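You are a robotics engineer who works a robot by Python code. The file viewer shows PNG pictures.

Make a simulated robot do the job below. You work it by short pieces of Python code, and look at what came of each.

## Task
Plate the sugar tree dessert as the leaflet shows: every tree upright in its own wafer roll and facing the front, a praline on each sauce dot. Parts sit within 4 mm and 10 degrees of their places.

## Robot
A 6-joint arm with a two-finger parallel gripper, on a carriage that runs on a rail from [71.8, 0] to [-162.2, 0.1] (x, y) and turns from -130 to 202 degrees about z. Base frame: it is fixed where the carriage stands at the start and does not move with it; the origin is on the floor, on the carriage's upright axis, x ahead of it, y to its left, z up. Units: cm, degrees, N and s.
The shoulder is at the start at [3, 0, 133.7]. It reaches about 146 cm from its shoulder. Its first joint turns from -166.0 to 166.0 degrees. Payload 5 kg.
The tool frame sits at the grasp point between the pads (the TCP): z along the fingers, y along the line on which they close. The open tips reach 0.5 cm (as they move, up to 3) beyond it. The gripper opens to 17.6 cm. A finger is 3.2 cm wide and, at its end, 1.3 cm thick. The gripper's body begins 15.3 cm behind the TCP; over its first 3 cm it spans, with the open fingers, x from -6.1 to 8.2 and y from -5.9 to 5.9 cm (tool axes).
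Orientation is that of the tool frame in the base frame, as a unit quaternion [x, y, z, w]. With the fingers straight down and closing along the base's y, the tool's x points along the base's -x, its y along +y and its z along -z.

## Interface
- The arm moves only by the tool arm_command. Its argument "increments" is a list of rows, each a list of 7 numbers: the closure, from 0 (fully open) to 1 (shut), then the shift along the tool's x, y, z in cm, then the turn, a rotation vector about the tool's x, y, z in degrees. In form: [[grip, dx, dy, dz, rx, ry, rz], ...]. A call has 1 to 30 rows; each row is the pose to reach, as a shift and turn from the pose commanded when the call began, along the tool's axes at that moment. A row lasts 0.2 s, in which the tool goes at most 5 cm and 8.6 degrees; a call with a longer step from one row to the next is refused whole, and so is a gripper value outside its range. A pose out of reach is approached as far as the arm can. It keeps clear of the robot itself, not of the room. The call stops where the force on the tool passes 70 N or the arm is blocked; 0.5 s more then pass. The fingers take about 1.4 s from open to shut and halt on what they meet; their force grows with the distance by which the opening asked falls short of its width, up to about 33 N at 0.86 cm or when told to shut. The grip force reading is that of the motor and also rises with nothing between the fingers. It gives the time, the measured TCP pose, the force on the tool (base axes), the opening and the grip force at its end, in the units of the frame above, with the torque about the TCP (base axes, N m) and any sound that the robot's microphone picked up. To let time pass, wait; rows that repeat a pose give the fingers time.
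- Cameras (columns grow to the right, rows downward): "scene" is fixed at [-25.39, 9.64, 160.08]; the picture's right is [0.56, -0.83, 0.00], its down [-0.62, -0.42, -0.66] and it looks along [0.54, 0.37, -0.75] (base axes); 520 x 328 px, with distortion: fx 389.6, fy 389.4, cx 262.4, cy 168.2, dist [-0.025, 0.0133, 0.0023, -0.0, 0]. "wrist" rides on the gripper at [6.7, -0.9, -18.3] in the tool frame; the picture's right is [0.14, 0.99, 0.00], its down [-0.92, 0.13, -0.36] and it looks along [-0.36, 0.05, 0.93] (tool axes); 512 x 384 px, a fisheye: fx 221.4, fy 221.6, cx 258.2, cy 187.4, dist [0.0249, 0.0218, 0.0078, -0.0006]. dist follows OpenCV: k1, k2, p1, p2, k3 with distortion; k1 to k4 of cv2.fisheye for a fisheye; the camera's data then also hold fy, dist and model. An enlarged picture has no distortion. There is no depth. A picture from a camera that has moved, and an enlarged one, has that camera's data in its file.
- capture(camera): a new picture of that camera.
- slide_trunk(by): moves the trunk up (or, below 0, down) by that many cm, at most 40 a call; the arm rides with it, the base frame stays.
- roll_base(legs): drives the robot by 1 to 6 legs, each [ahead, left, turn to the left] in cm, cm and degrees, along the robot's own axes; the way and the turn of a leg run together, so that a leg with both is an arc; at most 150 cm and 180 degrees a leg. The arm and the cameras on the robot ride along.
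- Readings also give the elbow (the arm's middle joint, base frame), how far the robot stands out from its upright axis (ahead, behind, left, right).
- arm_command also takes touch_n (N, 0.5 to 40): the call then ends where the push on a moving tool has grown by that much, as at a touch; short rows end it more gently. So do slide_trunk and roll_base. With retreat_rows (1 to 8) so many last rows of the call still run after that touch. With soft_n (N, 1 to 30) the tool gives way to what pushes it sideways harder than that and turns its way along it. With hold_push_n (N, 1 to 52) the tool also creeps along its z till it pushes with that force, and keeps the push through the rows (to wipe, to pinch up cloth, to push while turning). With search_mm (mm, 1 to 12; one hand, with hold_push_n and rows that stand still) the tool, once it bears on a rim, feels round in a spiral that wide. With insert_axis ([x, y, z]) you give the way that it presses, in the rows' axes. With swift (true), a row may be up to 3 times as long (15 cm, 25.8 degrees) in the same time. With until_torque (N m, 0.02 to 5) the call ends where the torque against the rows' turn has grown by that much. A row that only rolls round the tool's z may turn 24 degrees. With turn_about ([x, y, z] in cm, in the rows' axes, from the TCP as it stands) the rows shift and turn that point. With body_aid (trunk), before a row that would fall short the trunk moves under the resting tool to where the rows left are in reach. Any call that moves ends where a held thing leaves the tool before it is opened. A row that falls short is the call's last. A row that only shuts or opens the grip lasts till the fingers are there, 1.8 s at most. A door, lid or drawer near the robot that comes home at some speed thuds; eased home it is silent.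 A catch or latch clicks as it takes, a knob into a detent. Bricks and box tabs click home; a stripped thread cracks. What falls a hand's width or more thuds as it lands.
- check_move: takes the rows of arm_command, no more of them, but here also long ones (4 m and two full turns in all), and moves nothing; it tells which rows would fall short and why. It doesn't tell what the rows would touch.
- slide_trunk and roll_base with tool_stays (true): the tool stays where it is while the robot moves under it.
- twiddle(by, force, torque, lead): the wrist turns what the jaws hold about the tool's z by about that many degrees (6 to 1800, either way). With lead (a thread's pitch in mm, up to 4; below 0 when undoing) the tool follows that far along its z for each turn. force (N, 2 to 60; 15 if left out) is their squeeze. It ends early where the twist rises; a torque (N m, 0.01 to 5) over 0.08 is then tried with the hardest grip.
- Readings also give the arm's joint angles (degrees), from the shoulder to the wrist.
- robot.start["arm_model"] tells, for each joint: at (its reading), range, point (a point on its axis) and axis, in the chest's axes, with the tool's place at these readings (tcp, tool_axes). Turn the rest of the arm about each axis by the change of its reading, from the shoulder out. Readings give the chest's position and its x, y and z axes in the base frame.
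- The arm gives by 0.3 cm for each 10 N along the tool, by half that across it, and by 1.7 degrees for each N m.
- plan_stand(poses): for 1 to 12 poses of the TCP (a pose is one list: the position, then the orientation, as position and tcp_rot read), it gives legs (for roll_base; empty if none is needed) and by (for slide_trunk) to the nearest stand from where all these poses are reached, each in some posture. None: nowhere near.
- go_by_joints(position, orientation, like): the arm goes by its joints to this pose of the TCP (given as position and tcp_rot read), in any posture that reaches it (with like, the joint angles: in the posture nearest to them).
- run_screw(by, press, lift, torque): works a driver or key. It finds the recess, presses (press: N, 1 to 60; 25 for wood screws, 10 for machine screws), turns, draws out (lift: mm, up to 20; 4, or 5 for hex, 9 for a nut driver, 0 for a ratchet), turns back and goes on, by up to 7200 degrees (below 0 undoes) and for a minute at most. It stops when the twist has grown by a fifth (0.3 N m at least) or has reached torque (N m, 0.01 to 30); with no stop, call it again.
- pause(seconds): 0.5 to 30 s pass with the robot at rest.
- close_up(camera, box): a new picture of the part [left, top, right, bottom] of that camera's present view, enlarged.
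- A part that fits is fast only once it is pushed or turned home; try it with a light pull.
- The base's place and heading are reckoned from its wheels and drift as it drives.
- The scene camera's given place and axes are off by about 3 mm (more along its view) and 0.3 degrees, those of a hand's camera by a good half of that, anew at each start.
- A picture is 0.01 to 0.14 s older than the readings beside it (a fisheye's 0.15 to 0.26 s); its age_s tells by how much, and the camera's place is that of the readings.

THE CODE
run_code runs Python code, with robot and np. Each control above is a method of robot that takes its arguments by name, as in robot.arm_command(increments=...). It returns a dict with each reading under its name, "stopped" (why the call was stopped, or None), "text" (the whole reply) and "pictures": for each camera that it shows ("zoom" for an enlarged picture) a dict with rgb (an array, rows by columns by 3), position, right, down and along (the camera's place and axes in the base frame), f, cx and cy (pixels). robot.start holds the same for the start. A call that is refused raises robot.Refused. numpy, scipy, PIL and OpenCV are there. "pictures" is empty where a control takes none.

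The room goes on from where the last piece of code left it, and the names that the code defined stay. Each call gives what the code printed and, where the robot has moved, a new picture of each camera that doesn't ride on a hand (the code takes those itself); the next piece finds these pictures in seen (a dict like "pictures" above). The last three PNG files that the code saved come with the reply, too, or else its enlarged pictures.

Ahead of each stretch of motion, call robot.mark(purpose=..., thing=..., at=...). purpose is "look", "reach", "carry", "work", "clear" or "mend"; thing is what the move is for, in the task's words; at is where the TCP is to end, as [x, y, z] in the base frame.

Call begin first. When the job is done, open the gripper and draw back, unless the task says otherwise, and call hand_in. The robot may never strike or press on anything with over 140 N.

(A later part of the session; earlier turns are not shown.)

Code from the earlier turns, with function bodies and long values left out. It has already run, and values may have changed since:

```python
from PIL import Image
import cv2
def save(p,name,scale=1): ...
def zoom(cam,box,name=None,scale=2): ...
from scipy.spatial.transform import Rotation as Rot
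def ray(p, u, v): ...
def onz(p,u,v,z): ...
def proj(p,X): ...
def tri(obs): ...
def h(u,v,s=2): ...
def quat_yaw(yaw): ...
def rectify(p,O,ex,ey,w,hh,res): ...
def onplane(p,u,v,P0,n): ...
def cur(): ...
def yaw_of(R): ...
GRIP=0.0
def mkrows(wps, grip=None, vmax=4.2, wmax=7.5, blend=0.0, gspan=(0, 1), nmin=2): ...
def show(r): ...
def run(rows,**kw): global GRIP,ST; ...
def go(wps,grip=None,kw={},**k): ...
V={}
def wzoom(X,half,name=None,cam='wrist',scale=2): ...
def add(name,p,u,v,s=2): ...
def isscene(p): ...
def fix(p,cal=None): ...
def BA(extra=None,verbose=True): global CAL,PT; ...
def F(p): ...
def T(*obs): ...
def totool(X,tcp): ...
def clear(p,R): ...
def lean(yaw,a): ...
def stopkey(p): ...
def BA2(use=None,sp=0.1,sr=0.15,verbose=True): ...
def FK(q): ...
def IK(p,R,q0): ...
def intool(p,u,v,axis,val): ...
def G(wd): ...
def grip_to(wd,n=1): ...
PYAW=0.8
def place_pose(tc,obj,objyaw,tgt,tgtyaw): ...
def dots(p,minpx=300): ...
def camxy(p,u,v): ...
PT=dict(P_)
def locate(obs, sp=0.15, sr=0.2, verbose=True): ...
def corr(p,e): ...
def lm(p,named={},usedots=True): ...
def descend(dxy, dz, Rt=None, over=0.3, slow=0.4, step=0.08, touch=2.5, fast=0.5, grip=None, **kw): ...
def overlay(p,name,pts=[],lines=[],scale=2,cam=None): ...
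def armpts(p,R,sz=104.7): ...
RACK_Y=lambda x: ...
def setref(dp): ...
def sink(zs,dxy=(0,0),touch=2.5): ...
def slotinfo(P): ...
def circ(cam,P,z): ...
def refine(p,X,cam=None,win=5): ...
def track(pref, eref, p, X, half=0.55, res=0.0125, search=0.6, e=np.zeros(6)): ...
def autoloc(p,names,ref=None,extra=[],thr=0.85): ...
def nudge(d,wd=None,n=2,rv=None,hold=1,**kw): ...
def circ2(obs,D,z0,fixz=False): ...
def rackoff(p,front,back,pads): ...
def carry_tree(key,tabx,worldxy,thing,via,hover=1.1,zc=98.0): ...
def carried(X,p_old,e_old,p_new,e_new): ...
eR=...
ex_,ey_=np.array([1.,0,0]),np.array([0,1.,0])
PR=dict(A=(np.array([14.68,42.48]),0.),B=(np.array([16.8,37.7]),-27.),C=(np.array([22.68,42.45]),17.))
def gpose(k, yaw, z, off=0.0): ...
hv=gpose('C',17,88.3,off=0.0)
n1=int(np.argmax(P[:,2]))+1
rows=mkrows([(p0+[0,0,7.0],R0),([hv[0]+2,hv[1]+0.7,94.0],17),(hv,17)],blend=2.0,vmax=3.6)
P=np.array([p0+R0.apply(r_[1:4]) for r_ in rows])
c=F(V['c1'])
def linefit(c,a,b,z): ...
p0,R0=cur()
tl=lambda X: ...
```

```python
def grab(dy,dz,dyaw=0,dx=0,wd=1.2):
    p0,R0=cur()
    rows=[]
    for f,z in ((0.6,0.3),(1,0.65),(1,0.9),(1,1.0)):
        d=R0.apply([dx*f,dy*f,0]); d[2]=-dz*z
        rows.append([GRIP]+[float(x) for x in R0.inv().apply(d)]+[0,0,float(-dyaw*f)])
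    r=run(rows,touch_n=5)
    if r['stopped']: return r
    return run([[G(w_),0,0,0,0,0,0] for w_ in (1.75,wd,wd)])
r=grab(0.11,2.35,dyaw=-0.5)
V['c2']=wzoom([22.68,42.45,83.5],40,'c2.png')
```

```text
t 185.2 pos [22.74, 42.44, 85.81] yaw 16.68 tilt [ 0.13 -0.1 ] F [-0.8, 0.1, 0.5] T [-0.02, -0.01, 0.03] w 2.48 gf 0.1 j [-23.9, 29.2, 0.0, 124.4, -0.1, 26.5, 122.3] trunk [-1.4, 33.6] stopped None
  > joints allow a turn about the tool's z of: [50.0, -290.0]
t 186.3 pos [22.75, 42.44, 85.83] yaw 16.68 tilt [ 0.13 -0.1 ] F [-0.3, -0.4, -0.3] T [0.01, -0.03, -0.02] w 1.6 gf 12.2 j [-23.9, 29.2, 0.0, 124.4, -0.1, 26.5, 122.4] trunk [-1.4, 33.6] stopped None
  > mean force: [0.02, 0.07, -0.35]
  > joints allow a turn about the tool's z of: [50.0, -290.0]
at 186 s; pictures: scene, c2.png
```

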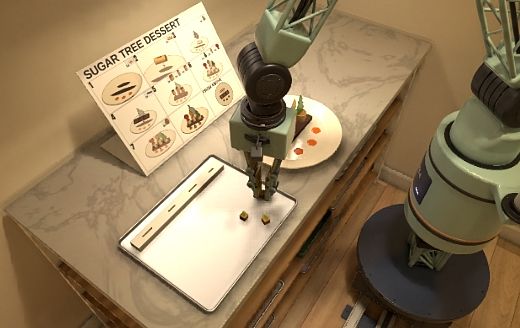

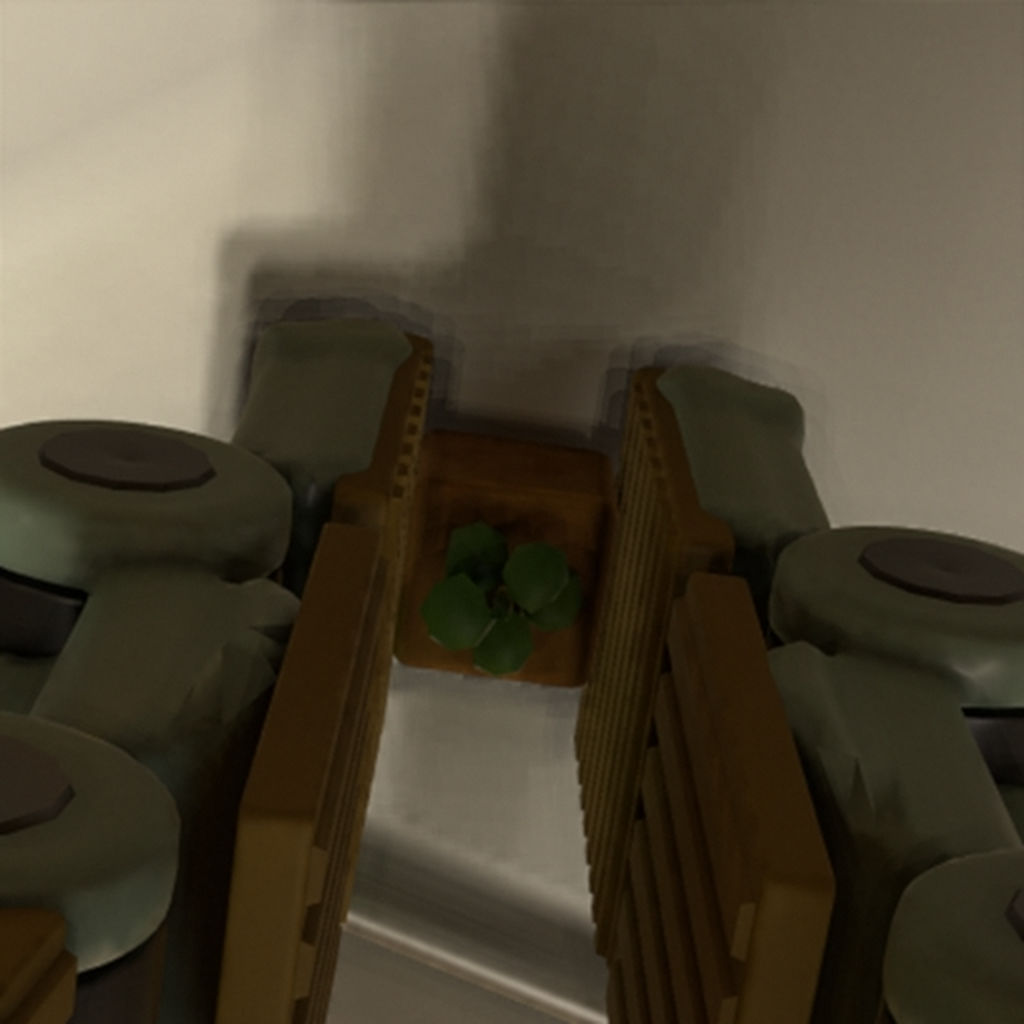

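```python
p0,R0=cur(); c=F(V['c2']); tl=lambda X: R0.inv().apply(X-p0)
pts=[((410,666),84),((570,687),84),((440,432),82.5),((598,452),82.5),((397,650),84),((588,672),84)]
for q,z in pts: print(q,tl(onz(c,*h(*q),z)))
def carry_pral(cube_t,dot,hover=0.9,ymid=41.3,zc=90.0):
    p0,R0=cur()
    Rt=quat_yaw(90+PYAW)
    tgt=np.array([PT[dot][0],PT[dot][1],83.1+hover])-Rt.apply(cube_t)
    y0=yaw_of(R0)
    wps=[(p0+[0,0,zc-p0[2]-0.5],R0),([max(p0[0]+6,tgt[0]-8),ymid,zc+0.3],Rt),([tgt[0],tgt[1]-0.2,zc-0.5],Rt),(tgt,Rt)]
    rows=mkrows(wps,blend=2.0,vmax=3.6,wmax=7.0)
    P=np.array([np.r_[p0+R0.apply(r_[1:4]),yaw_of(R0*Rot.from_rotvec(r_[4:],degrees=True))] for r_ in rows]); print(np.round(P,1))
    print(robot.check_move(increments=rows)['text'][:400])
    return rows,tgt
CUBE=np.array([-0.1,0.0,3.35])
rows,tgt=carry_pral(CUBE,'d2'); print(tgt,PT['d2'])
```

```text
(410, 666) [-0.82 -0.51  1.83]
(570, 687) [-0.82  0.76  1.83]
(440, 432) [ 0.66 -0.5   3.33]
(598, 452) [0.67 0.8  3.33]
(397, 650) [-0.7  -0.63  1.83]
(588, 672) [-0.68  0.88  1.83]
[[22.8 42.4 87.  16.7]
 [23.3 42.4 89.1 18.9]
 [25.2 42.3 89.6 25.8]
 [27.  42.2 89.7 32.6]
 [28.8 42.1 89.7 39.4]
 [30.6 42.  89.8 46.3]
 [32.4 41.9 89.9 53.1]
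 [34.2 41.8 90.  60. ]
 [36.  41.7 90.  66.8]
 [37.8 41.6 90.1 73.7]
 [39.6 41.5 90.2 80.5]
 [41.7 41.4 90.2 87.3]
 [45.  41.8 90.  90.8]
 [48.5 42.4 89.7 90.8]
 [50.4 42.9 88.5 90.8]
 [50.4 43.  87.4 90.8]]
every row is in reach
[50.36 42.98 87.35] [50.36 43.08 83.19]
at 186 s; pictures: scene
```

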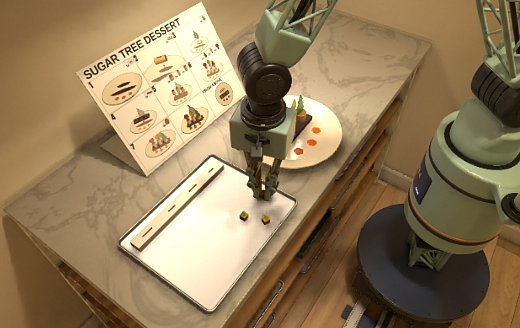

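```python
CUBE=np.array([-0.06,0.1,3.35])
rows,tgt=carry_pral(CUBE,'d2')
robot.mark(purpose='carry',thing='praline',at=[float(tgt[0]),float(tgt[1]),86.5])
run(rows+[rows[-1]]*2)
V['c3']=wzoom([50.36,43.08,83.5],40,'c3.png')
V['c3w']=wzoom([47,45,85],85,'c3w.png')
V['c3_s']=wzoom([47,45,85],45,'c3s.png',cam='scene')
```

```text
[[22.8 42.4 87.  16.7]
 [23.3 42.4 89.1 18.9]
 [25.2 42.3 89.6 25.8]
 [27.  42.2 89.7 32.6]
 [28.8 42.1 89.7 39.5]
 [30.6 42.  89.8 46.3]
 [32.4 41.9 89.9 53.1]
 [34.3 41.8 90.  60. ]
 [36.1 41.7 90.  66.8]
 [37.9 41.6 90.1 73.7]
 [39.7 41.5 90.2 80.5]
 [41.8 41.4 90.2 87.4]
 [45.1 41.8 90.  90.8]
 [48.6 42.5 89.7 90.8]
 [50.5 42.9 88.5 90.8]
 [50.5 43.  87.4 90.8]]
every row is in reach
t 190.2 pos [50.48, 43.16, 87.48] yaw 90.65 tilt [-0.24  0.24] F [-0.5, -0.1, 0.4] T [0.03, 0.02, 0.03] w 1.6 gf 12.3 j [1.2, 19.7, 0.0, 143.5, 0.3, 16.5, 22.7] trunk [-1.4, 33.6] stopped None
  > mean force: [-0.36, 0.02, -0.22]
  > joints allow a turn about the tool's z of: [150.0, -190.0]
at 190 s; pictures: scene, c3.png, c3w.png, c3s.png
```

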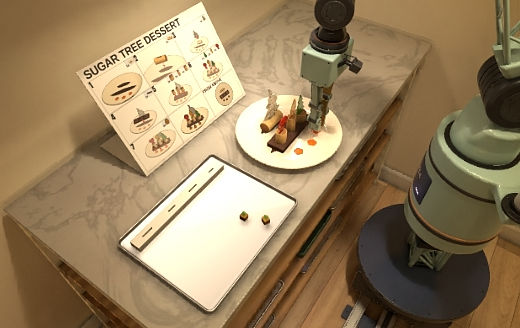

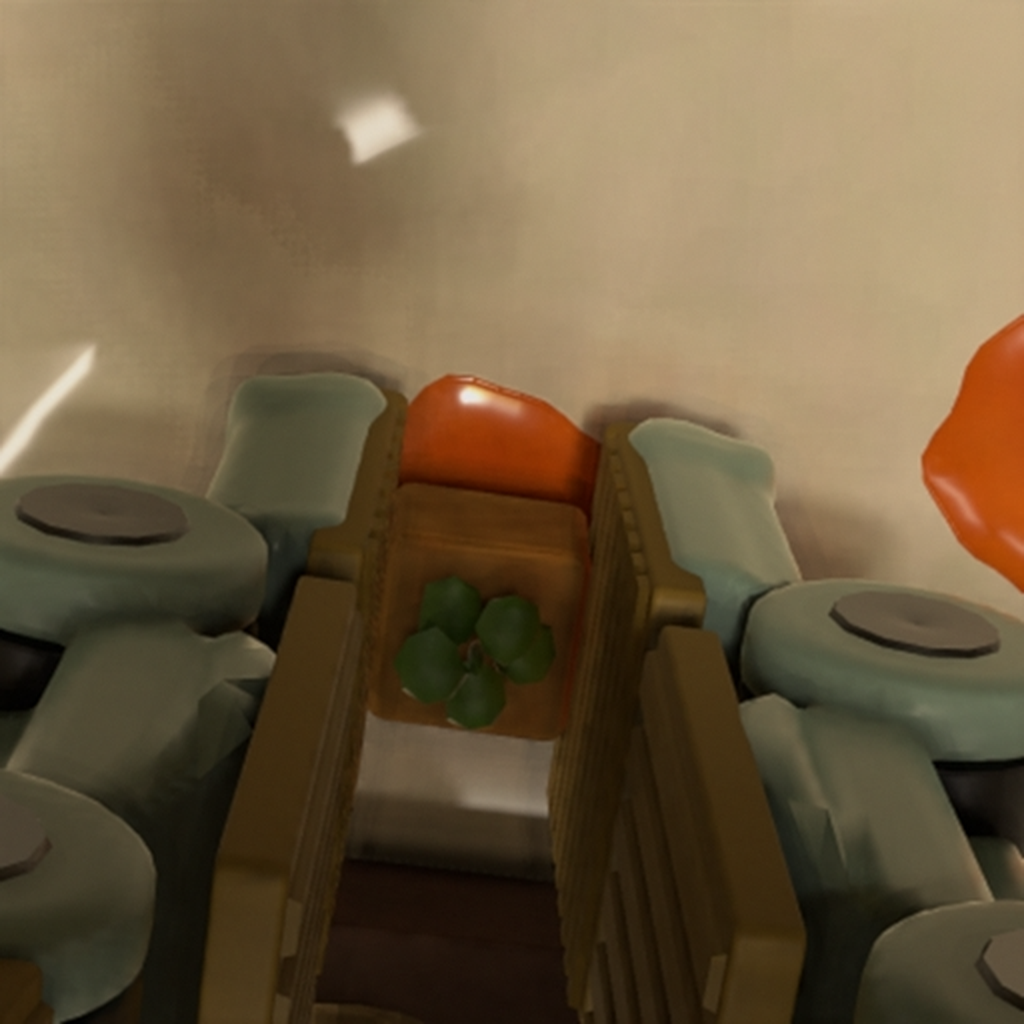

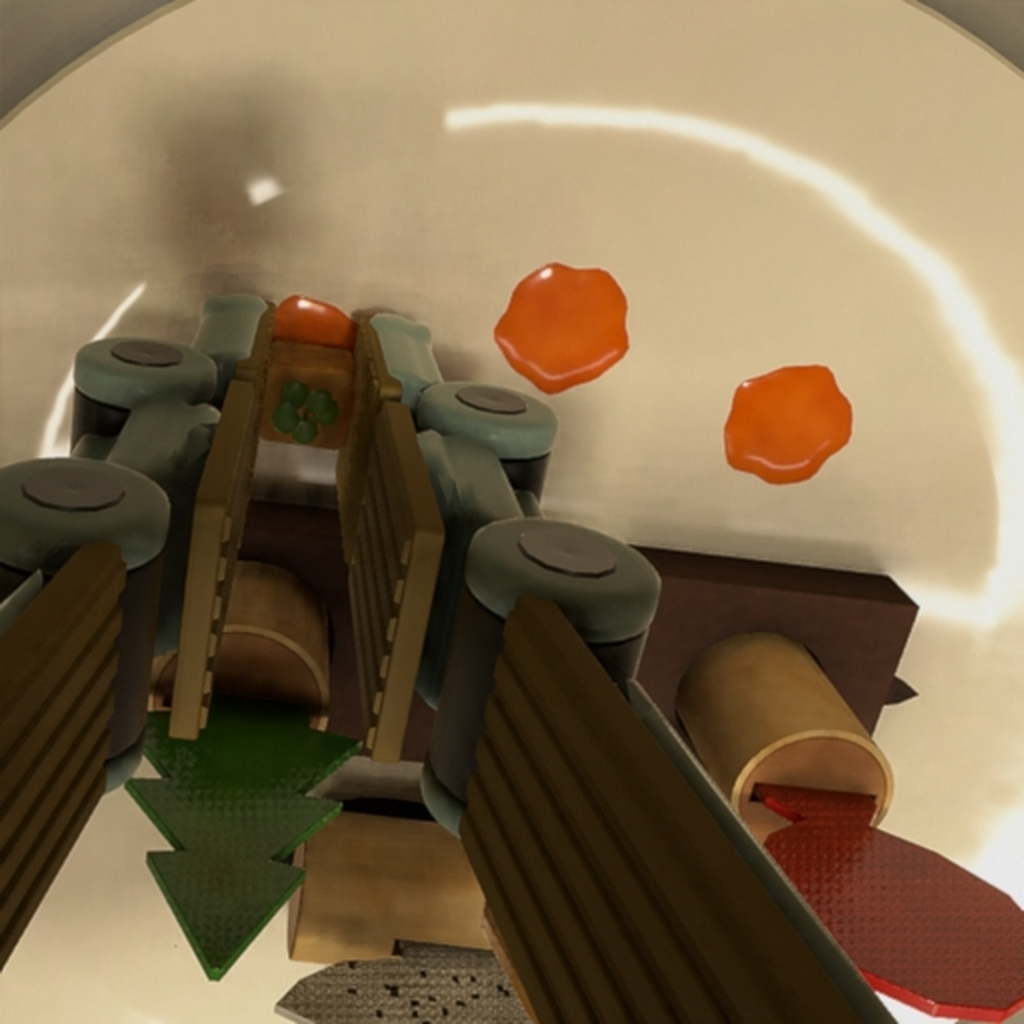

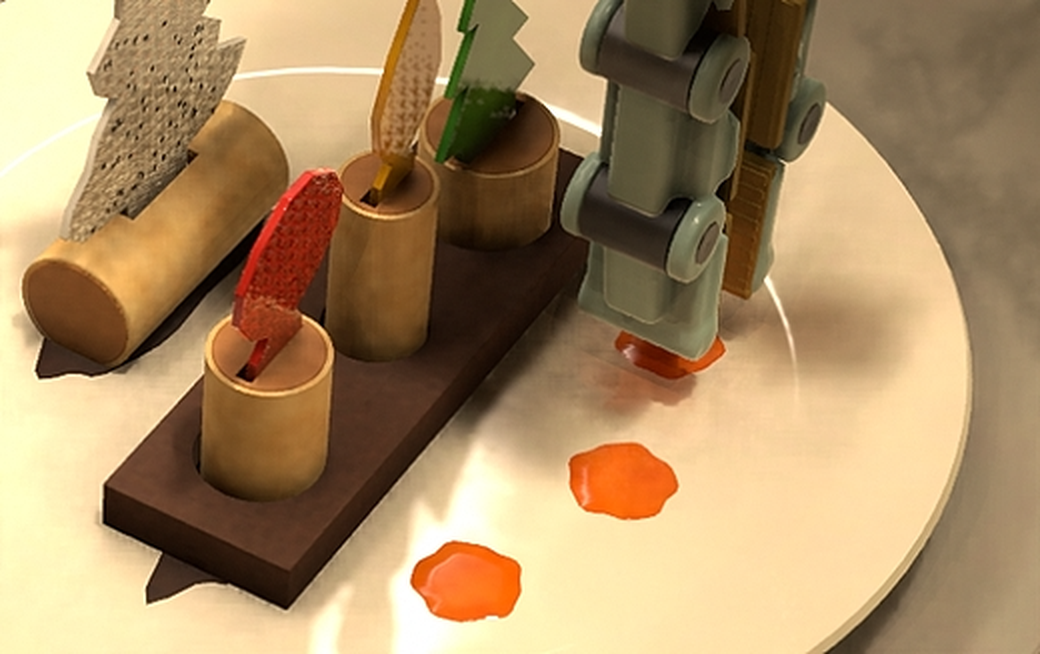

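```python
D=dots(V['c3w']); print(D,{k:PT[k] for k in ('d0','d1','d2')})
e3=locate([(PT[k],V['c3w'],*D[k]) for k in D])
c=corr(V['c3'],e3); cw=corr(V['c3w'],e3)
print('bar corner',onz(cw,*h(918,607),84.55),onz(cw,*h(890,576),83.25))
p0,R0=cur(); zb=p0[2]+e3[2]-3.35; print('bottom z',zb)
for q,z in [((382,718),zb+1.5),((545,739),zb+1.5),((412,483),zb),((572,503),zb),((369,700),zb+1.5),((566,722),zb+1.5)]: print(q,onz(c,*h(*q),z))
# dot outline seen now vs. earlier full view
ims=[rectify(c,PT['d2']-[2,2,0],ex_,ey_,4,4,0.01),rectify(corr(V['r4'],eR),PT['d0']-[2,2,0],ex_,ey_,4,4,0.01),rectify(cw,PT['d0']-[2,2,0],ex_,ey_,4,4,0.01),rectify(F(V['c1_s']),PT['d2']-[2,2,0],ex_,ey_,4,4,0.01)]
for im in ims: cv2.drawMarker(im,(200,200),(0,0,255),cv2.MARKER_CROSS,400,1)
Image.fromarray(np.concatenate(ims,1)).save('dd.png')
```

```text
{'d1': array([281.6 , 164.12]), 'd0': array([393.19, 212.25])} {'d0': array([40.39, 42.92, 83.21]), 'd1': array([45.39, 41.61, 83.2 ]), 'd2': array([50.36, 43.08, 83.19])}
locate [-0.13  0.    0.01  0.01  0.08 -0.06] res mm [0.05 0.05]
bar corner [37.16 45.97 84.55] [37.14 45.94 83.25]
bottom z 84.13795405980905
(382, 718) [50.98 43.9  85.64]
(545, 739) [49.7  43.89 85.64]
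(412, 483) [50.99 42.43 84.14]
(572, 503) [49.68 42.41 84.14]
(369, 700) [51.1  43.77 85.64]
(566, 722) [49.56 43.72 85.64]
at 190 s; pictures: dd.png
```

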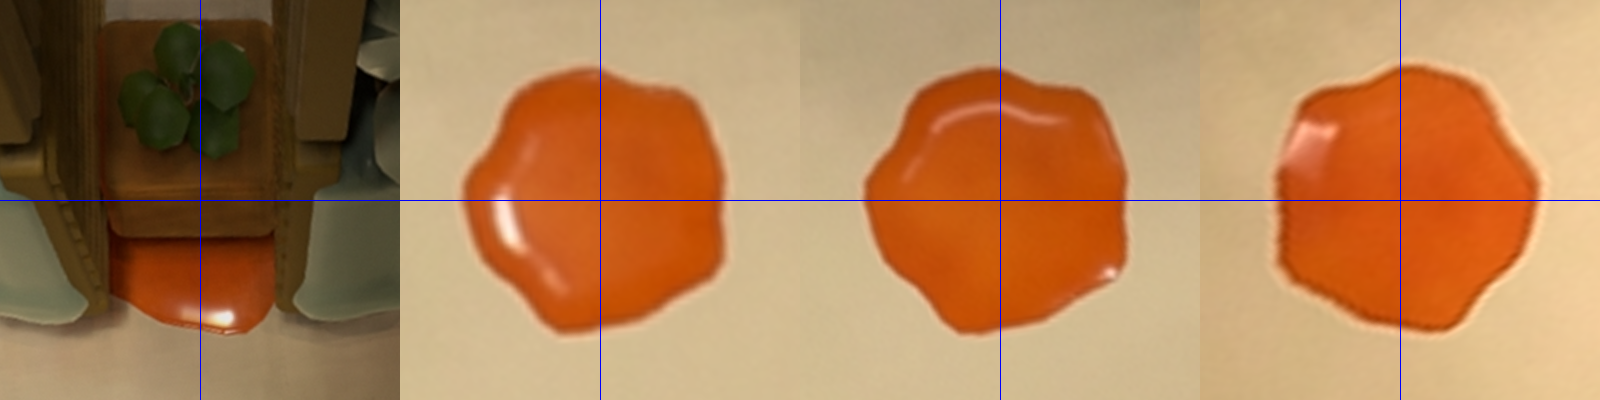

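```python
r=sink([0.25,0.5,0.62]+list(np.arange(0.7,1.25,0.07)),dxy=(0.03,-0.07),touch=2.5)
V['c4']=wzoom([50.36,43.08,83.5],40,'c4.png')
V['c4w']=wzoom([47,45,85],85)
D=dots(V['c4w']); e4=locate([(PT[k],V['c4w'],*D[k]) for k in D])
print(carried([50.33,43.15,84.14],V['c3w'],e3,V['c4w'],e4))
```

```text
t 192.7 pos [50.39, 43.0, 86.45] yaw 90.65 tilt [-0.24  0.24] F [-0.7, 0.6, 0.3] T [-0.01, -0.03, -0.01] w 1.6 gf 12.8 j [1.1, 20.6, 0.0, 144.0, 0.4, 15.1, 22.8] trunk [-1.4, 33.6] stopped stopped in row 10: the force on the tool changed by as much as was asked; the commanded pose now lies on the row's line, as far along as the tool got
  > joints allow a turn about the tool's z of: [150.0, -190.0]
  > stopped in row 10: the force on the tool changed by as much as was asked; the commanded pose now lies on the row's line, as far along as the tool got
went down 1.0300000000000011
locate [-0.1  -0.07 -0.04 -0.06  0.03  0.02] res mm [0.03 0.02]
[50.29 43.01 83.32]
at 193 s; pictures: scene, c4.png
```

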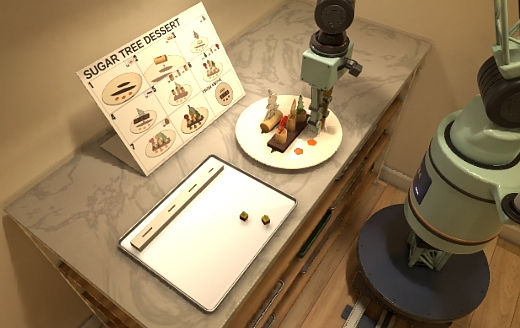

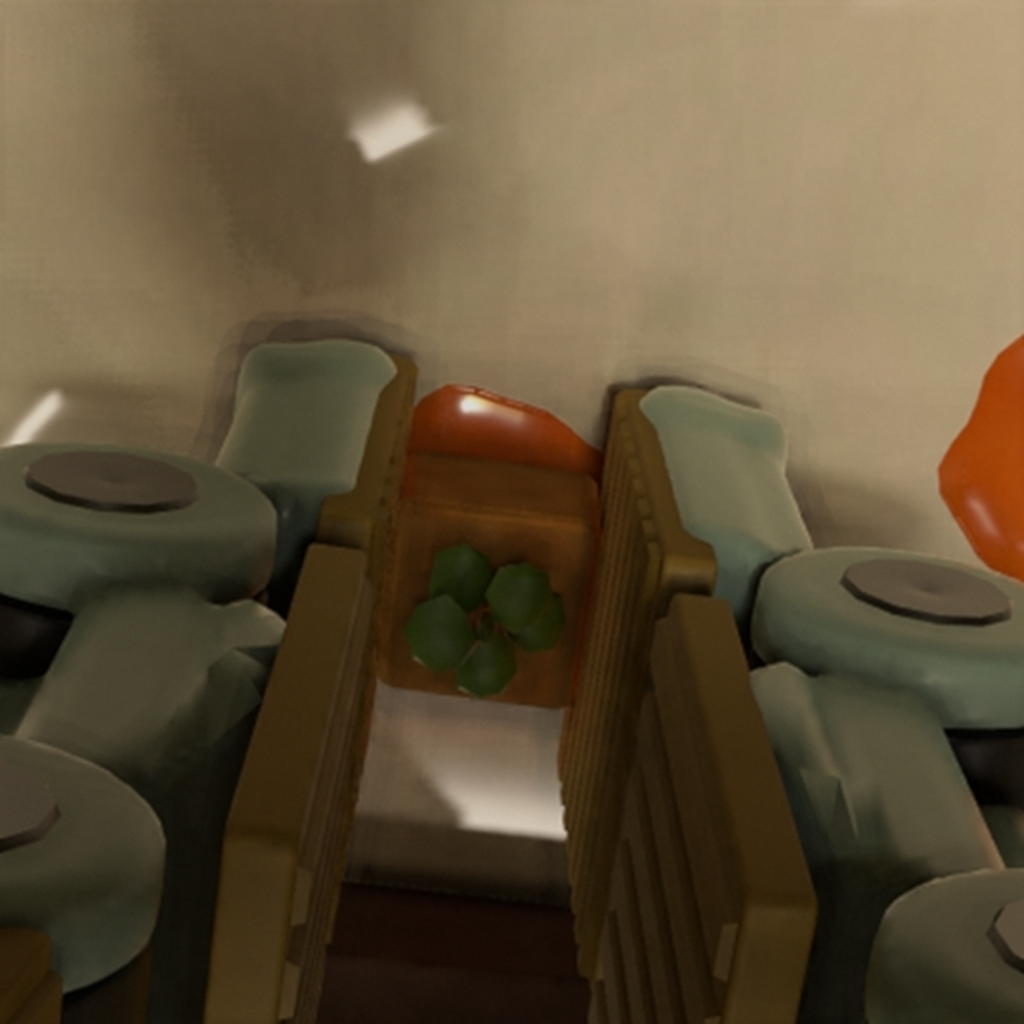

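```python
def release_and_reach(k,yaw,off):
    p0,R0=cur()
    robot.mark(purpose='clear',thing='praline',at=[float(p0[0]),float(p0[1]),90.3])
    run([[G(wd),0,0,0,0,0,0] for wd in (1.8,2.5)])
    V['rel']=wzoom([p0[0],p0[1],83.5],40,'rel.png')
    p0,R0=cur()
    hv=gpose(k,yaw,88.3,off=off)
    rows=mkrows([([p0[0],p0[1]-0.1,91.0],R0),([p0[0]-6,41.0,91.0],R0),([hv[0]+1.0,hv[1]+0.1,90.6],yaw),(hv,yaw)],blend=1.6,vmax=3.8)
    P=np.array([np.r_[p0+R0.apply(r_[1:4]),yaw_of(R0*Rot.from_rotvec(r_[4:],degrees=True))] for r_ in rows]); print(np.round(P,1))
    t=robot.check_move(increments=rows)['text']; print(t[:300])
    assert 'every row is in reach' in t
    assert P[np.argmax(np.abs(P[:,0]-p0[0])>0.3)-1,2]>p0[2]+2.6, 'too low a corner'
    robot.mark(purpose='reach',thing='praline',at=[float(hv[0]),float(hv[1]),85.8])
    return run(rows+[rows[-1]])
release_and_reach('B',63,0.2)
V['b5']=wzoom([16.8,37.7,83.5],40,'b5.png')
V['b5_s']=wzoom([47,45,85],45,'b5s.png',cam='scene')
```

```text
t 193.7 pos [50.39, 43.0, 86.45] yaw 90.65 tilt [-0.24  0.24] F [-0.1, 0.4, -0.3] T [-0.02, -0.01, 0.02] w 2.51 gf 0.1 j [1.1, 20.6, 0.0, 144.0, 0.4, 15.1, 22.8] trunk [-1.4, 33.6] stopped None
  > mean force: [0.13, -0.25, 0.25]
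  > joints allow a turn about the tool's z of: [150.0, -190.0]
[[50.4 43.  87.6 90.6]
 [50.3 42.9 90.1 90.6]
 [47.3 41.9 91.  90.6]
 [43.9 41.  91.  89.9]
 [40.4 40.5 90.9 86.5]
 [36.9 40.1 90.9 82.8]
 [33.4 39.7 90.8 79.1]
 [29.9 39.3 90.8 75.5]
 [26.3 38.9 90.7 71.8]
 [22.8 38.5 90.7 68.1]
 [19.3 38.1 90.6 64.5]
 [17.4 37.9 89.4 63. ]
 [16.9 37.9 88.3 63. ]]
every row is in reach
t 196.8 pos [16.91, 37.89, 88.24] yaw 63.09 tilt [0.26 0.02] F [0.1, -0.3, -0.6] T [0.02, 0.03, 0.01] w 2.51 gf 0.0 j [-30.8, 28.3, 0.0, 121.3, -0.3, 30.6, 82.9] trunk [-1.4, 33.6] stopped None
  > joints allow a turn about the tool's z of: [90.0, -250.0]
at 197 s; pictures: scene, rel.png, b5.png, b5s.png
```

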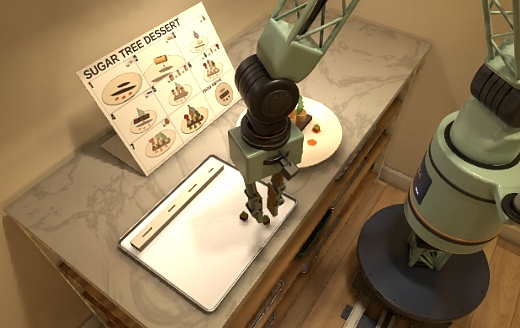

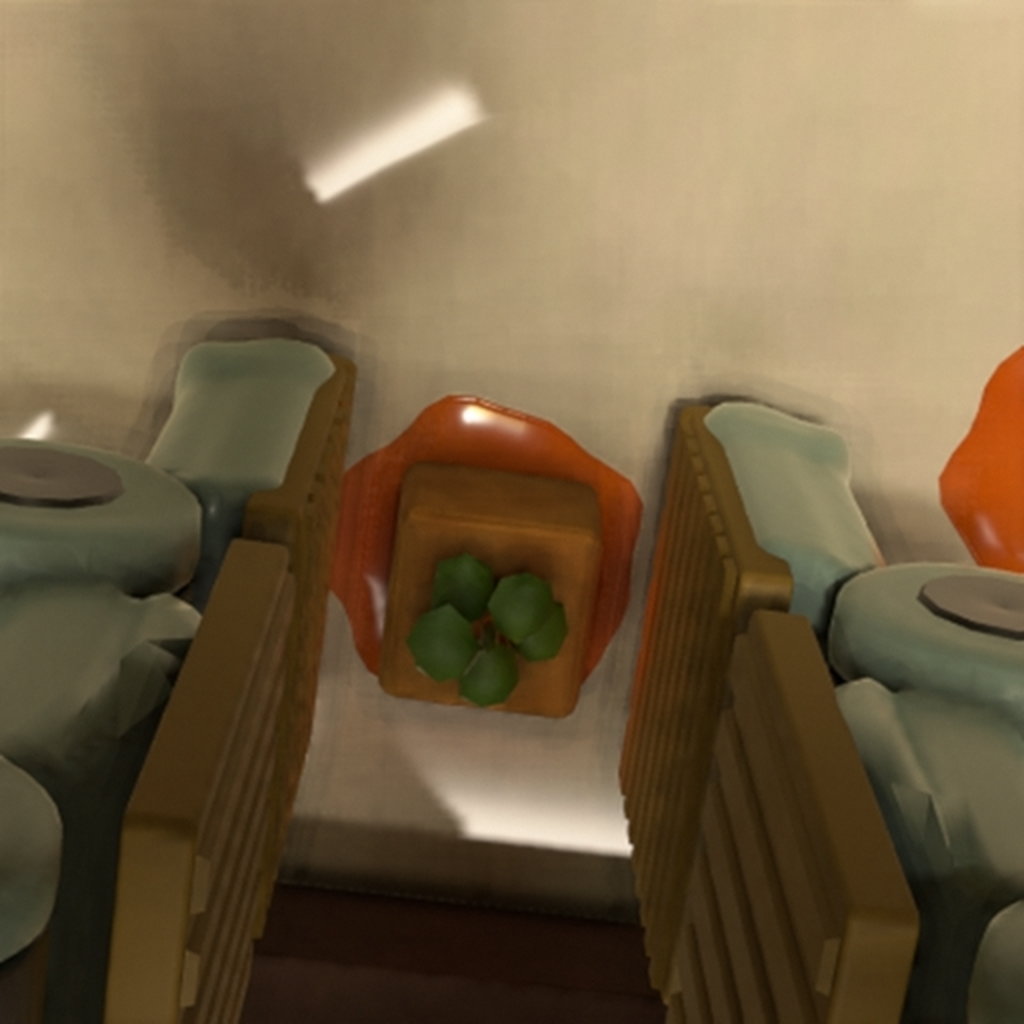

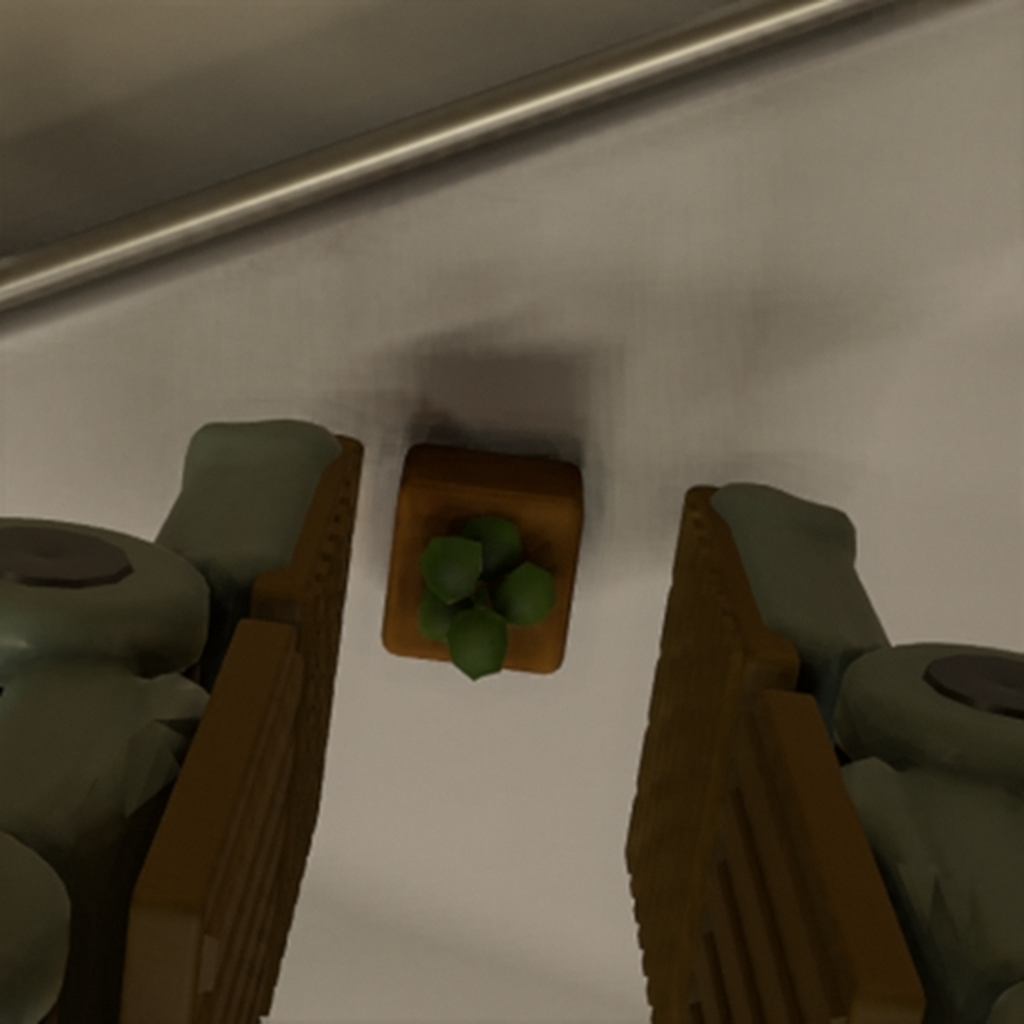

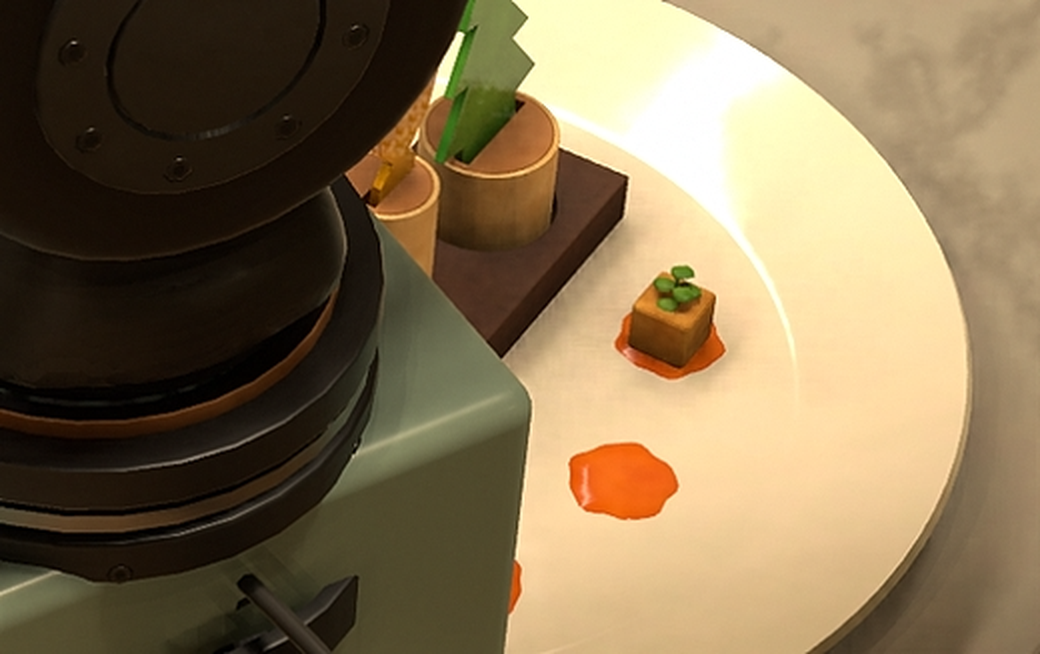

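```python
c=F(V['b5']); p0,R0=cur(); tl=lambda X: R0.inv().apply(X-p0)
print(linefit(c,(401,496),(383,638),84.0)); print(linefit(c,(584,515),(562,660),84.0)); print(linefit(c,(395,655),(548,673),84.0)); print(linefit(c,(420,444),(570,462),82.5))
for q,z in [((401,496),84),((383,638),84),((584,515),84),((562,660),84),((395,655),84),((548,673),84),((420,444),82.5),((570,462),82.5)]: print(q,tl(onz(c,*h(*q),z)))
for q in [(363,444),(686,492),(626,853),(318,815)]: print('pad',tl(onz(c,*h(*q),p0[2]-2.9)))
print('finger corner',onz(c,*h(200,427),p0[2]-2.9),'rim',onz(c,*h(150,265),83.5),onz(c,*h(150,285),82.5))
```

```text
(array([17.35, 36.86, 84.  ]), array([17.93, 38.  , 84.  ]), np.float64(63.1773805358821))
(array([15.94, 37.51, 84.  ]), array([16.53, 38.69, 84.  ]), np.float64(63.22033747281532))
(array([17.88, 38.18, 84.  ]), array([16.68, 38.76, 84.  ]), np.float64(154.08174633212755))
(array([17.23, 36.83, 82.5 ]), array([16.01, 37.42, 82.5 ]), np.float64(154.1191025322126))
(401, 496) [ 0.73 -0.84  4.24]
(383, 638) [-0.55 -0.84  4.24]
(584, 515) [0.78 0.71 4.24]
(562, 660) [-0.53  0.72  4.24]
(395, 655) [-0.68 -0.72  4.24]
(548, 673) [-0.66  0.61  4.24]
(420, 444) [ 0.81 -0.75  5.74]
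(570, 462) [0.84 0.61 5.74]
pad [ 1.49 -1.19  2.9 ]
pad [1.46 1.4  2.89]
pad [-1.69  1.41  2.9 ]
pad [-1.71 -1.18  2.91]
finger corner [18.48 35.48 85.34] rim [18.73 34.42 83.5 ] [18.99 34.71 82.5 ]
at 197 s; pictures: none, as the robot has not moved
```

```python
r=grab(-0.17,2.4,dyaw=0.5)
V['b6']=wzoom([16.8,37.7,83.5],40,'b6.png')
```

```text
t 198.4 pos [17.03, 37.7, 85.83] yaw 63.50 tilt [ 0.06 -0.1 ] F [0.5, -0.9, 0.2] T [0.01, -0.01, 0.02] w 2.51 gf 0.0 j [-30.7, 30.0, 0.0, 122.3, -0.1, 27.8, 82.2] trunk [-1.4, 33.6] stopped None
  > joints allow a turn about the tool's z of: [90.0, -250.0]
t 199.3 pos [17.02, 37.7, 85.82] yaw 63.50 tilt [ 0.06 -0.1 ] F [0.7, 0.2, 0.0] T [0.0, -0.02, 0.0] w 1.58 gf 12.3 j [-30.7, 30.0, 0.0, 122.4, -0.1, 27.7, 82.2] trunk [-1.4, 33.6] stopped None
  > mean force: [0.11, -0.02, 0.09]
  > joints allow a turn about the tool's z of: [90.0, -250.0]
at 199 s; pictures: scene, b6.png
```

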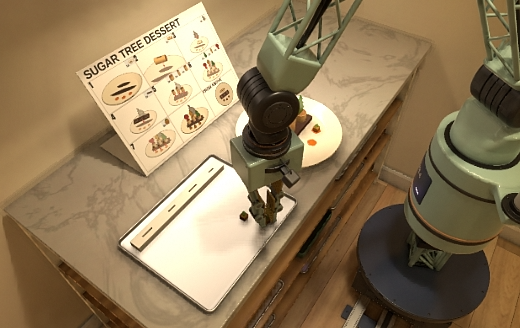

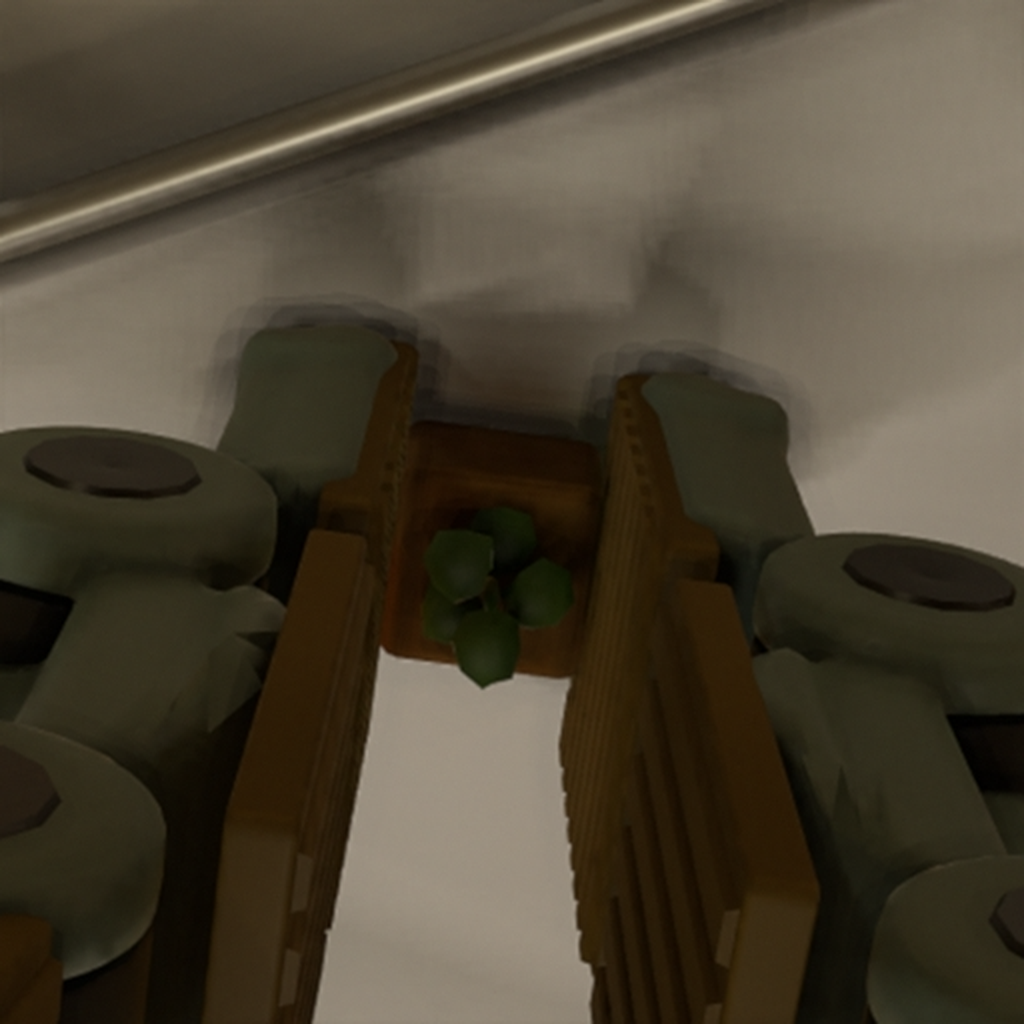

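```python
p0,R0=cur(); c=F(V['b6']); tl=lambda X: R0.inv().apply(X-p0)
T_=np.array([tl(onz(c,*h(*q),z)) for q,z in [((396,656),84),((556,677),84),((428,422),82.5),((586,441),82.5)]]); print(T_)
CUBE=np.array([T_[:,0].mean()+0.02,0.05,3.33]); print(CUBE)
def carry_pral(cube_t,dot,hover=0.75,zc=90.0):
    p0,R0=cur()
    Rt=quat_yaw(90+PYAW)
    tgt=np.array([PT[dot][0],PT[dot][1],83.2+hover])-Rt.apply(cube_t)
    wps=[(p0+[0,0,zc-p0[2]-0.3],R0),([tgt[0]-7,tgt[1]+(p0[1]-tgt[1])*7/(tgt[0]-p0[0]),zc+0.2],Rt),([tgt[0]-0.3,tgt[1],zc-0.5],Rt),(tgt,Rt)]
    rows=mkrows(wps,blend=2.0,vmax=3.6,wmax=7.0)
    P=np.array([np.r_[p0+R0.apply(r_[1:4]),yaw_of(R0*Rot.from_rotvec(r_[4:],degrees=True))] for r_ in rows]); print(np.round(P,1))
    t=robot.check_move(increments=rows)['text']; assert 'every row is in reach' in t, t
    robot.mark(purpose='carry',thing='praline',at=[float(tgt[0]),float(tgt[1]),86.5])
    return run(rows+[rows[-1]]*2)
carry_pral(CUBE,'d1')
V['b7']=wzoom([45.39,41.61,83.5],40,'b7.png')
V['b7w']=wzoom([45,45,85],85,'b7w.png')
```

```text
[[-0.71 -0.45  1.82]
 [-0.71  0.81  1.82]
 [ 0.75 -0.43  3.32]
 [ 0.77  0.85  3.32]]
[0.04 0.05 3.33]
[[17.  37.7 86.9 63.5]
 [17.4 37.8 89.1 64. ]
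 [20.6 38.2 89.8 68. ]
 [23.9 38.7 89.9 72.2]
 [27.2 39.1 89.9 76.4]
 [30.4 39.6 90.  80.6]
 [33.7 40.  90.1 84.8]
 [37.  40.5 90.2 88.9]
 [40.3 40.9 90.  90.8]
 [43.6 41.4 89.6 90.8]
 [45.3 41.7 88.4 90.8]
 [45.4 41.7 87.3 90.8]]
t 202.2 pos [45.44, 41.78, 87.45] yaw 90.65 tilt [0.24 0.08] F [-0.1, 1.4, 0.3] T [0.01, -0.01, -0.03] w 1.58 gf 12.1 j [-5.6, 20.3, 0.0, 142.0, -1.1, 17.9, 30.8] trunk [-1.4, 33.6] stopped None
  > mean force: [0.07, 0.06, -0.58]
  > joints allow a turn about the tool's z of: [140.0, -200.0]
at 202 s; pictures: scene, b7.png, b7w.png
```

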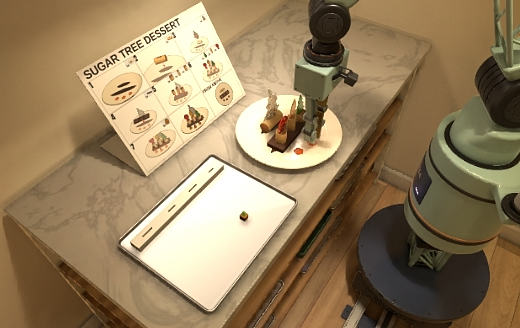

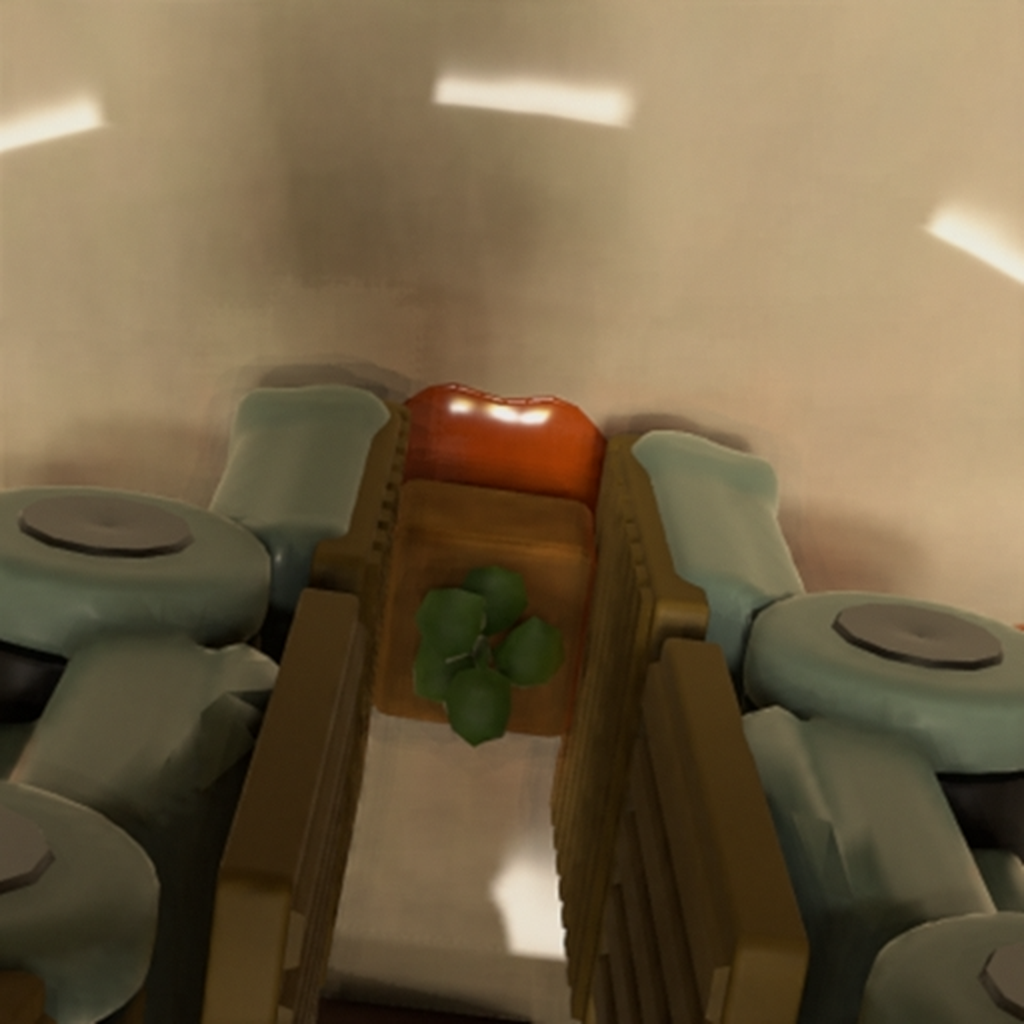

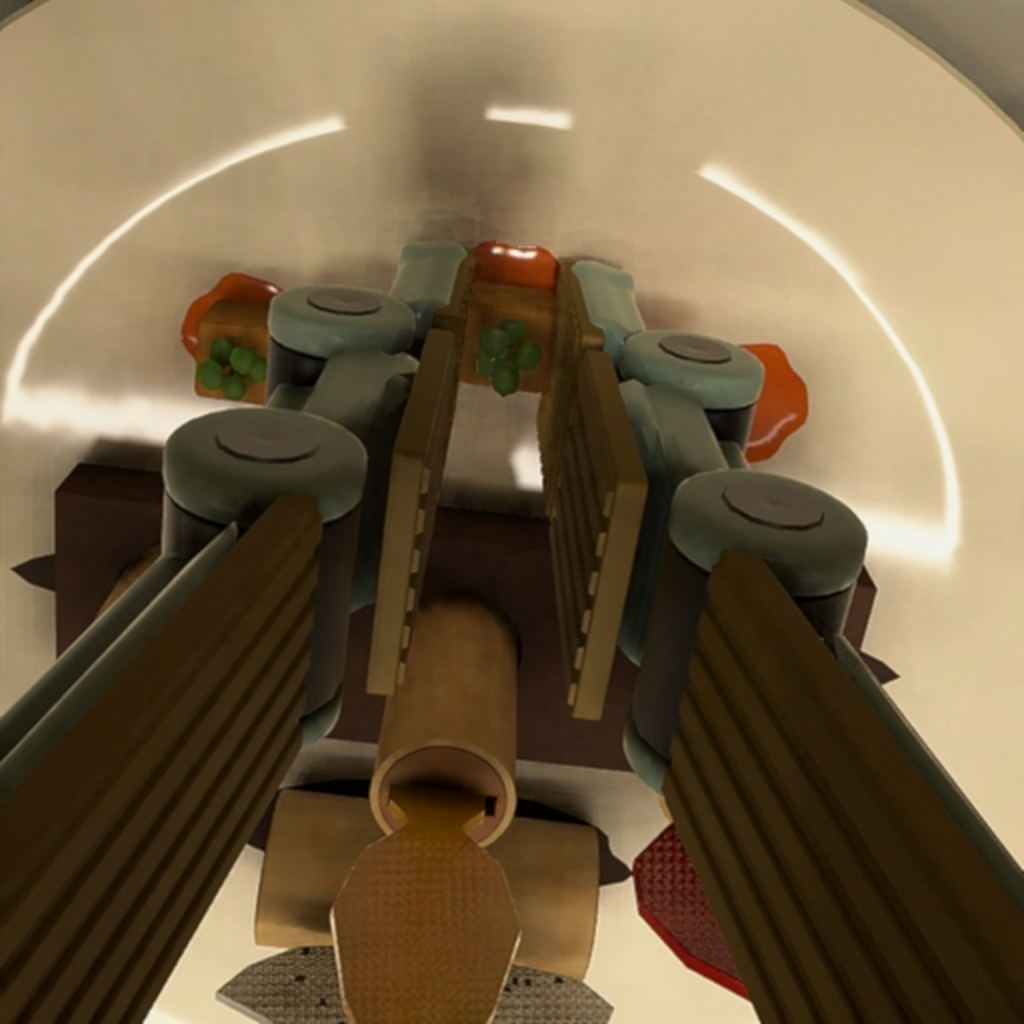

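```python
cw3=corr(V['c3w'],e3)
LM2={'barFL':onz(cw3,*h(918,607),84.55),'tipL':onz(cw3,*h(917,693),83.2),'d0c':onz(cw3,*h(828,366),83.2)}
obs=[(LM2['barFL'],V['b7w'],*h(876,588)),(LM2['tipL'],V['b7w'],*h(900,676)),(LM2['d0c'],V['b7w'],*h(777,345))]
X=PT['d1']+[0,-1.2,0]; uv,sc=track(V['c3w'],e3,V['b7w'],X,half=0.45,search=0.3); print(uv*2,sc)
print('bar FR',onz(F(V['b7w']),*h(56,489),84.55), PT['pFR'],PT['pFL'])
e7=locate(obs)
c=corr(V['b7'],e7); p0,R0=cur(); zb=p0[2]+e7[2]-3.33; print(zb)
Q=np.array([onz(c,*h(*q),z) for q,z in [((388,715),zb+1.5),((548,736),zb+1.5),((416,479),zb),((578,500),zb)]]); print(Q,Q.mean(0),PT['d1'])
ims=[rectify(c,PT['d1']-[2,2,0],ex_,ey_,4,4,0.01),rectify(cw3,PT['d1']-[2,2,0],ex_,ey_,4,4,0.01),rectify(corr(V['b7w'],e7),PT['d0']-[2,2,0],ex_,ey_,4,4,0.01),rectify(cw3,PT['d0']-[2,2,0],ex_,ey_,4,4,0.01)]
for im in ims: cv2.drawMarker(im,(200,200),(0,0,255),cv2.MARKER_CROSS,400,1)
Image.fromarray(np.concatenate(ims,1)).save('dd.png')
```

```text
[514.66 259.84] 0.8194621
bar FR [53.76 46.29 84.55] [53.65 46.32 84.55] [37.11 45.93 84.55]
locate [-0.16  0.01 -0.   -0.12  0.03 -0.33] res mm [0.28 0.14 0.11]
84.11703902060785
[[45.97 42.38 85.62]
 [44.71 42.37 85.62]
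 [46.01 40.9  84.12]
 [44.68 40.88 84.12]] [45.34 41.63 84.87] [45.39 41.61 83.2 ]
at 202 s; pictures: dd.png
```

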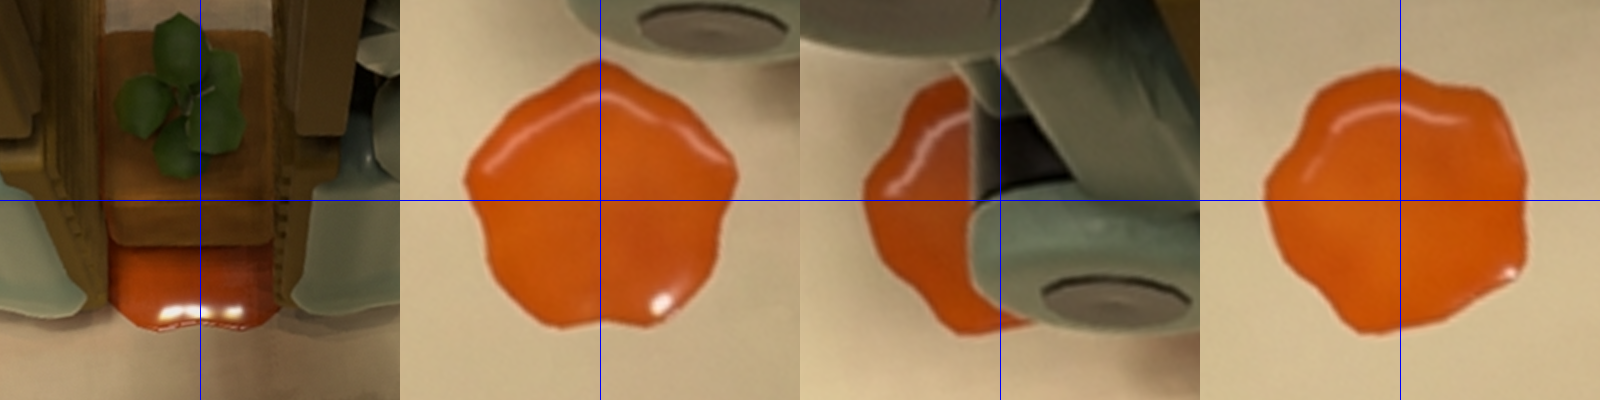

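```python
r=sink([0.25,0.5,0.62]+list(np.arange(0.7,1.25,0.07)),dxy=(0.09,-0.01),touch=2.5)
V['b8']=wzoom([45.39,41.61,83.5],40,'b8.png')
c=corr(V['b8'],e7)
Image.fromarray(cv2.drawMarker(rectify(c,PT['d1']-[2,2,0],ex_,ey_,4,4,0.01),(200,200),(0,0,255),cv2.MARKER_CROSS,400,1)).save('dd.png')
```

```text
t 204.4 pos [45.59, 41.73, 86.52] yaw 90.65 tilt [ 0.24 -0.08] F [-0.1, -0.6, 0.5] T [0.01, -0.01, 0.01] w 1.58 gf 12.4 j [-5.5, 21.2, 0.0, 142.4, -0.9, 16.5, 30.6] trunk [-1.4, 33.6] stopped stopped in row 8: the force on the tool changed by as much as was asked; the commanded pose now lies on the row's line, as far along as the tool got
  > joints allow a turn about the tool's z of: [140.0, -200.0]
  > stopped in row 8: the force on the tool changed by as much as was asked; the commanded pose now lies on the row's line, as far along as the tool got
went down 0.9300000000000068
at 204 s; pictures: scene, b8.png, dd.png
```

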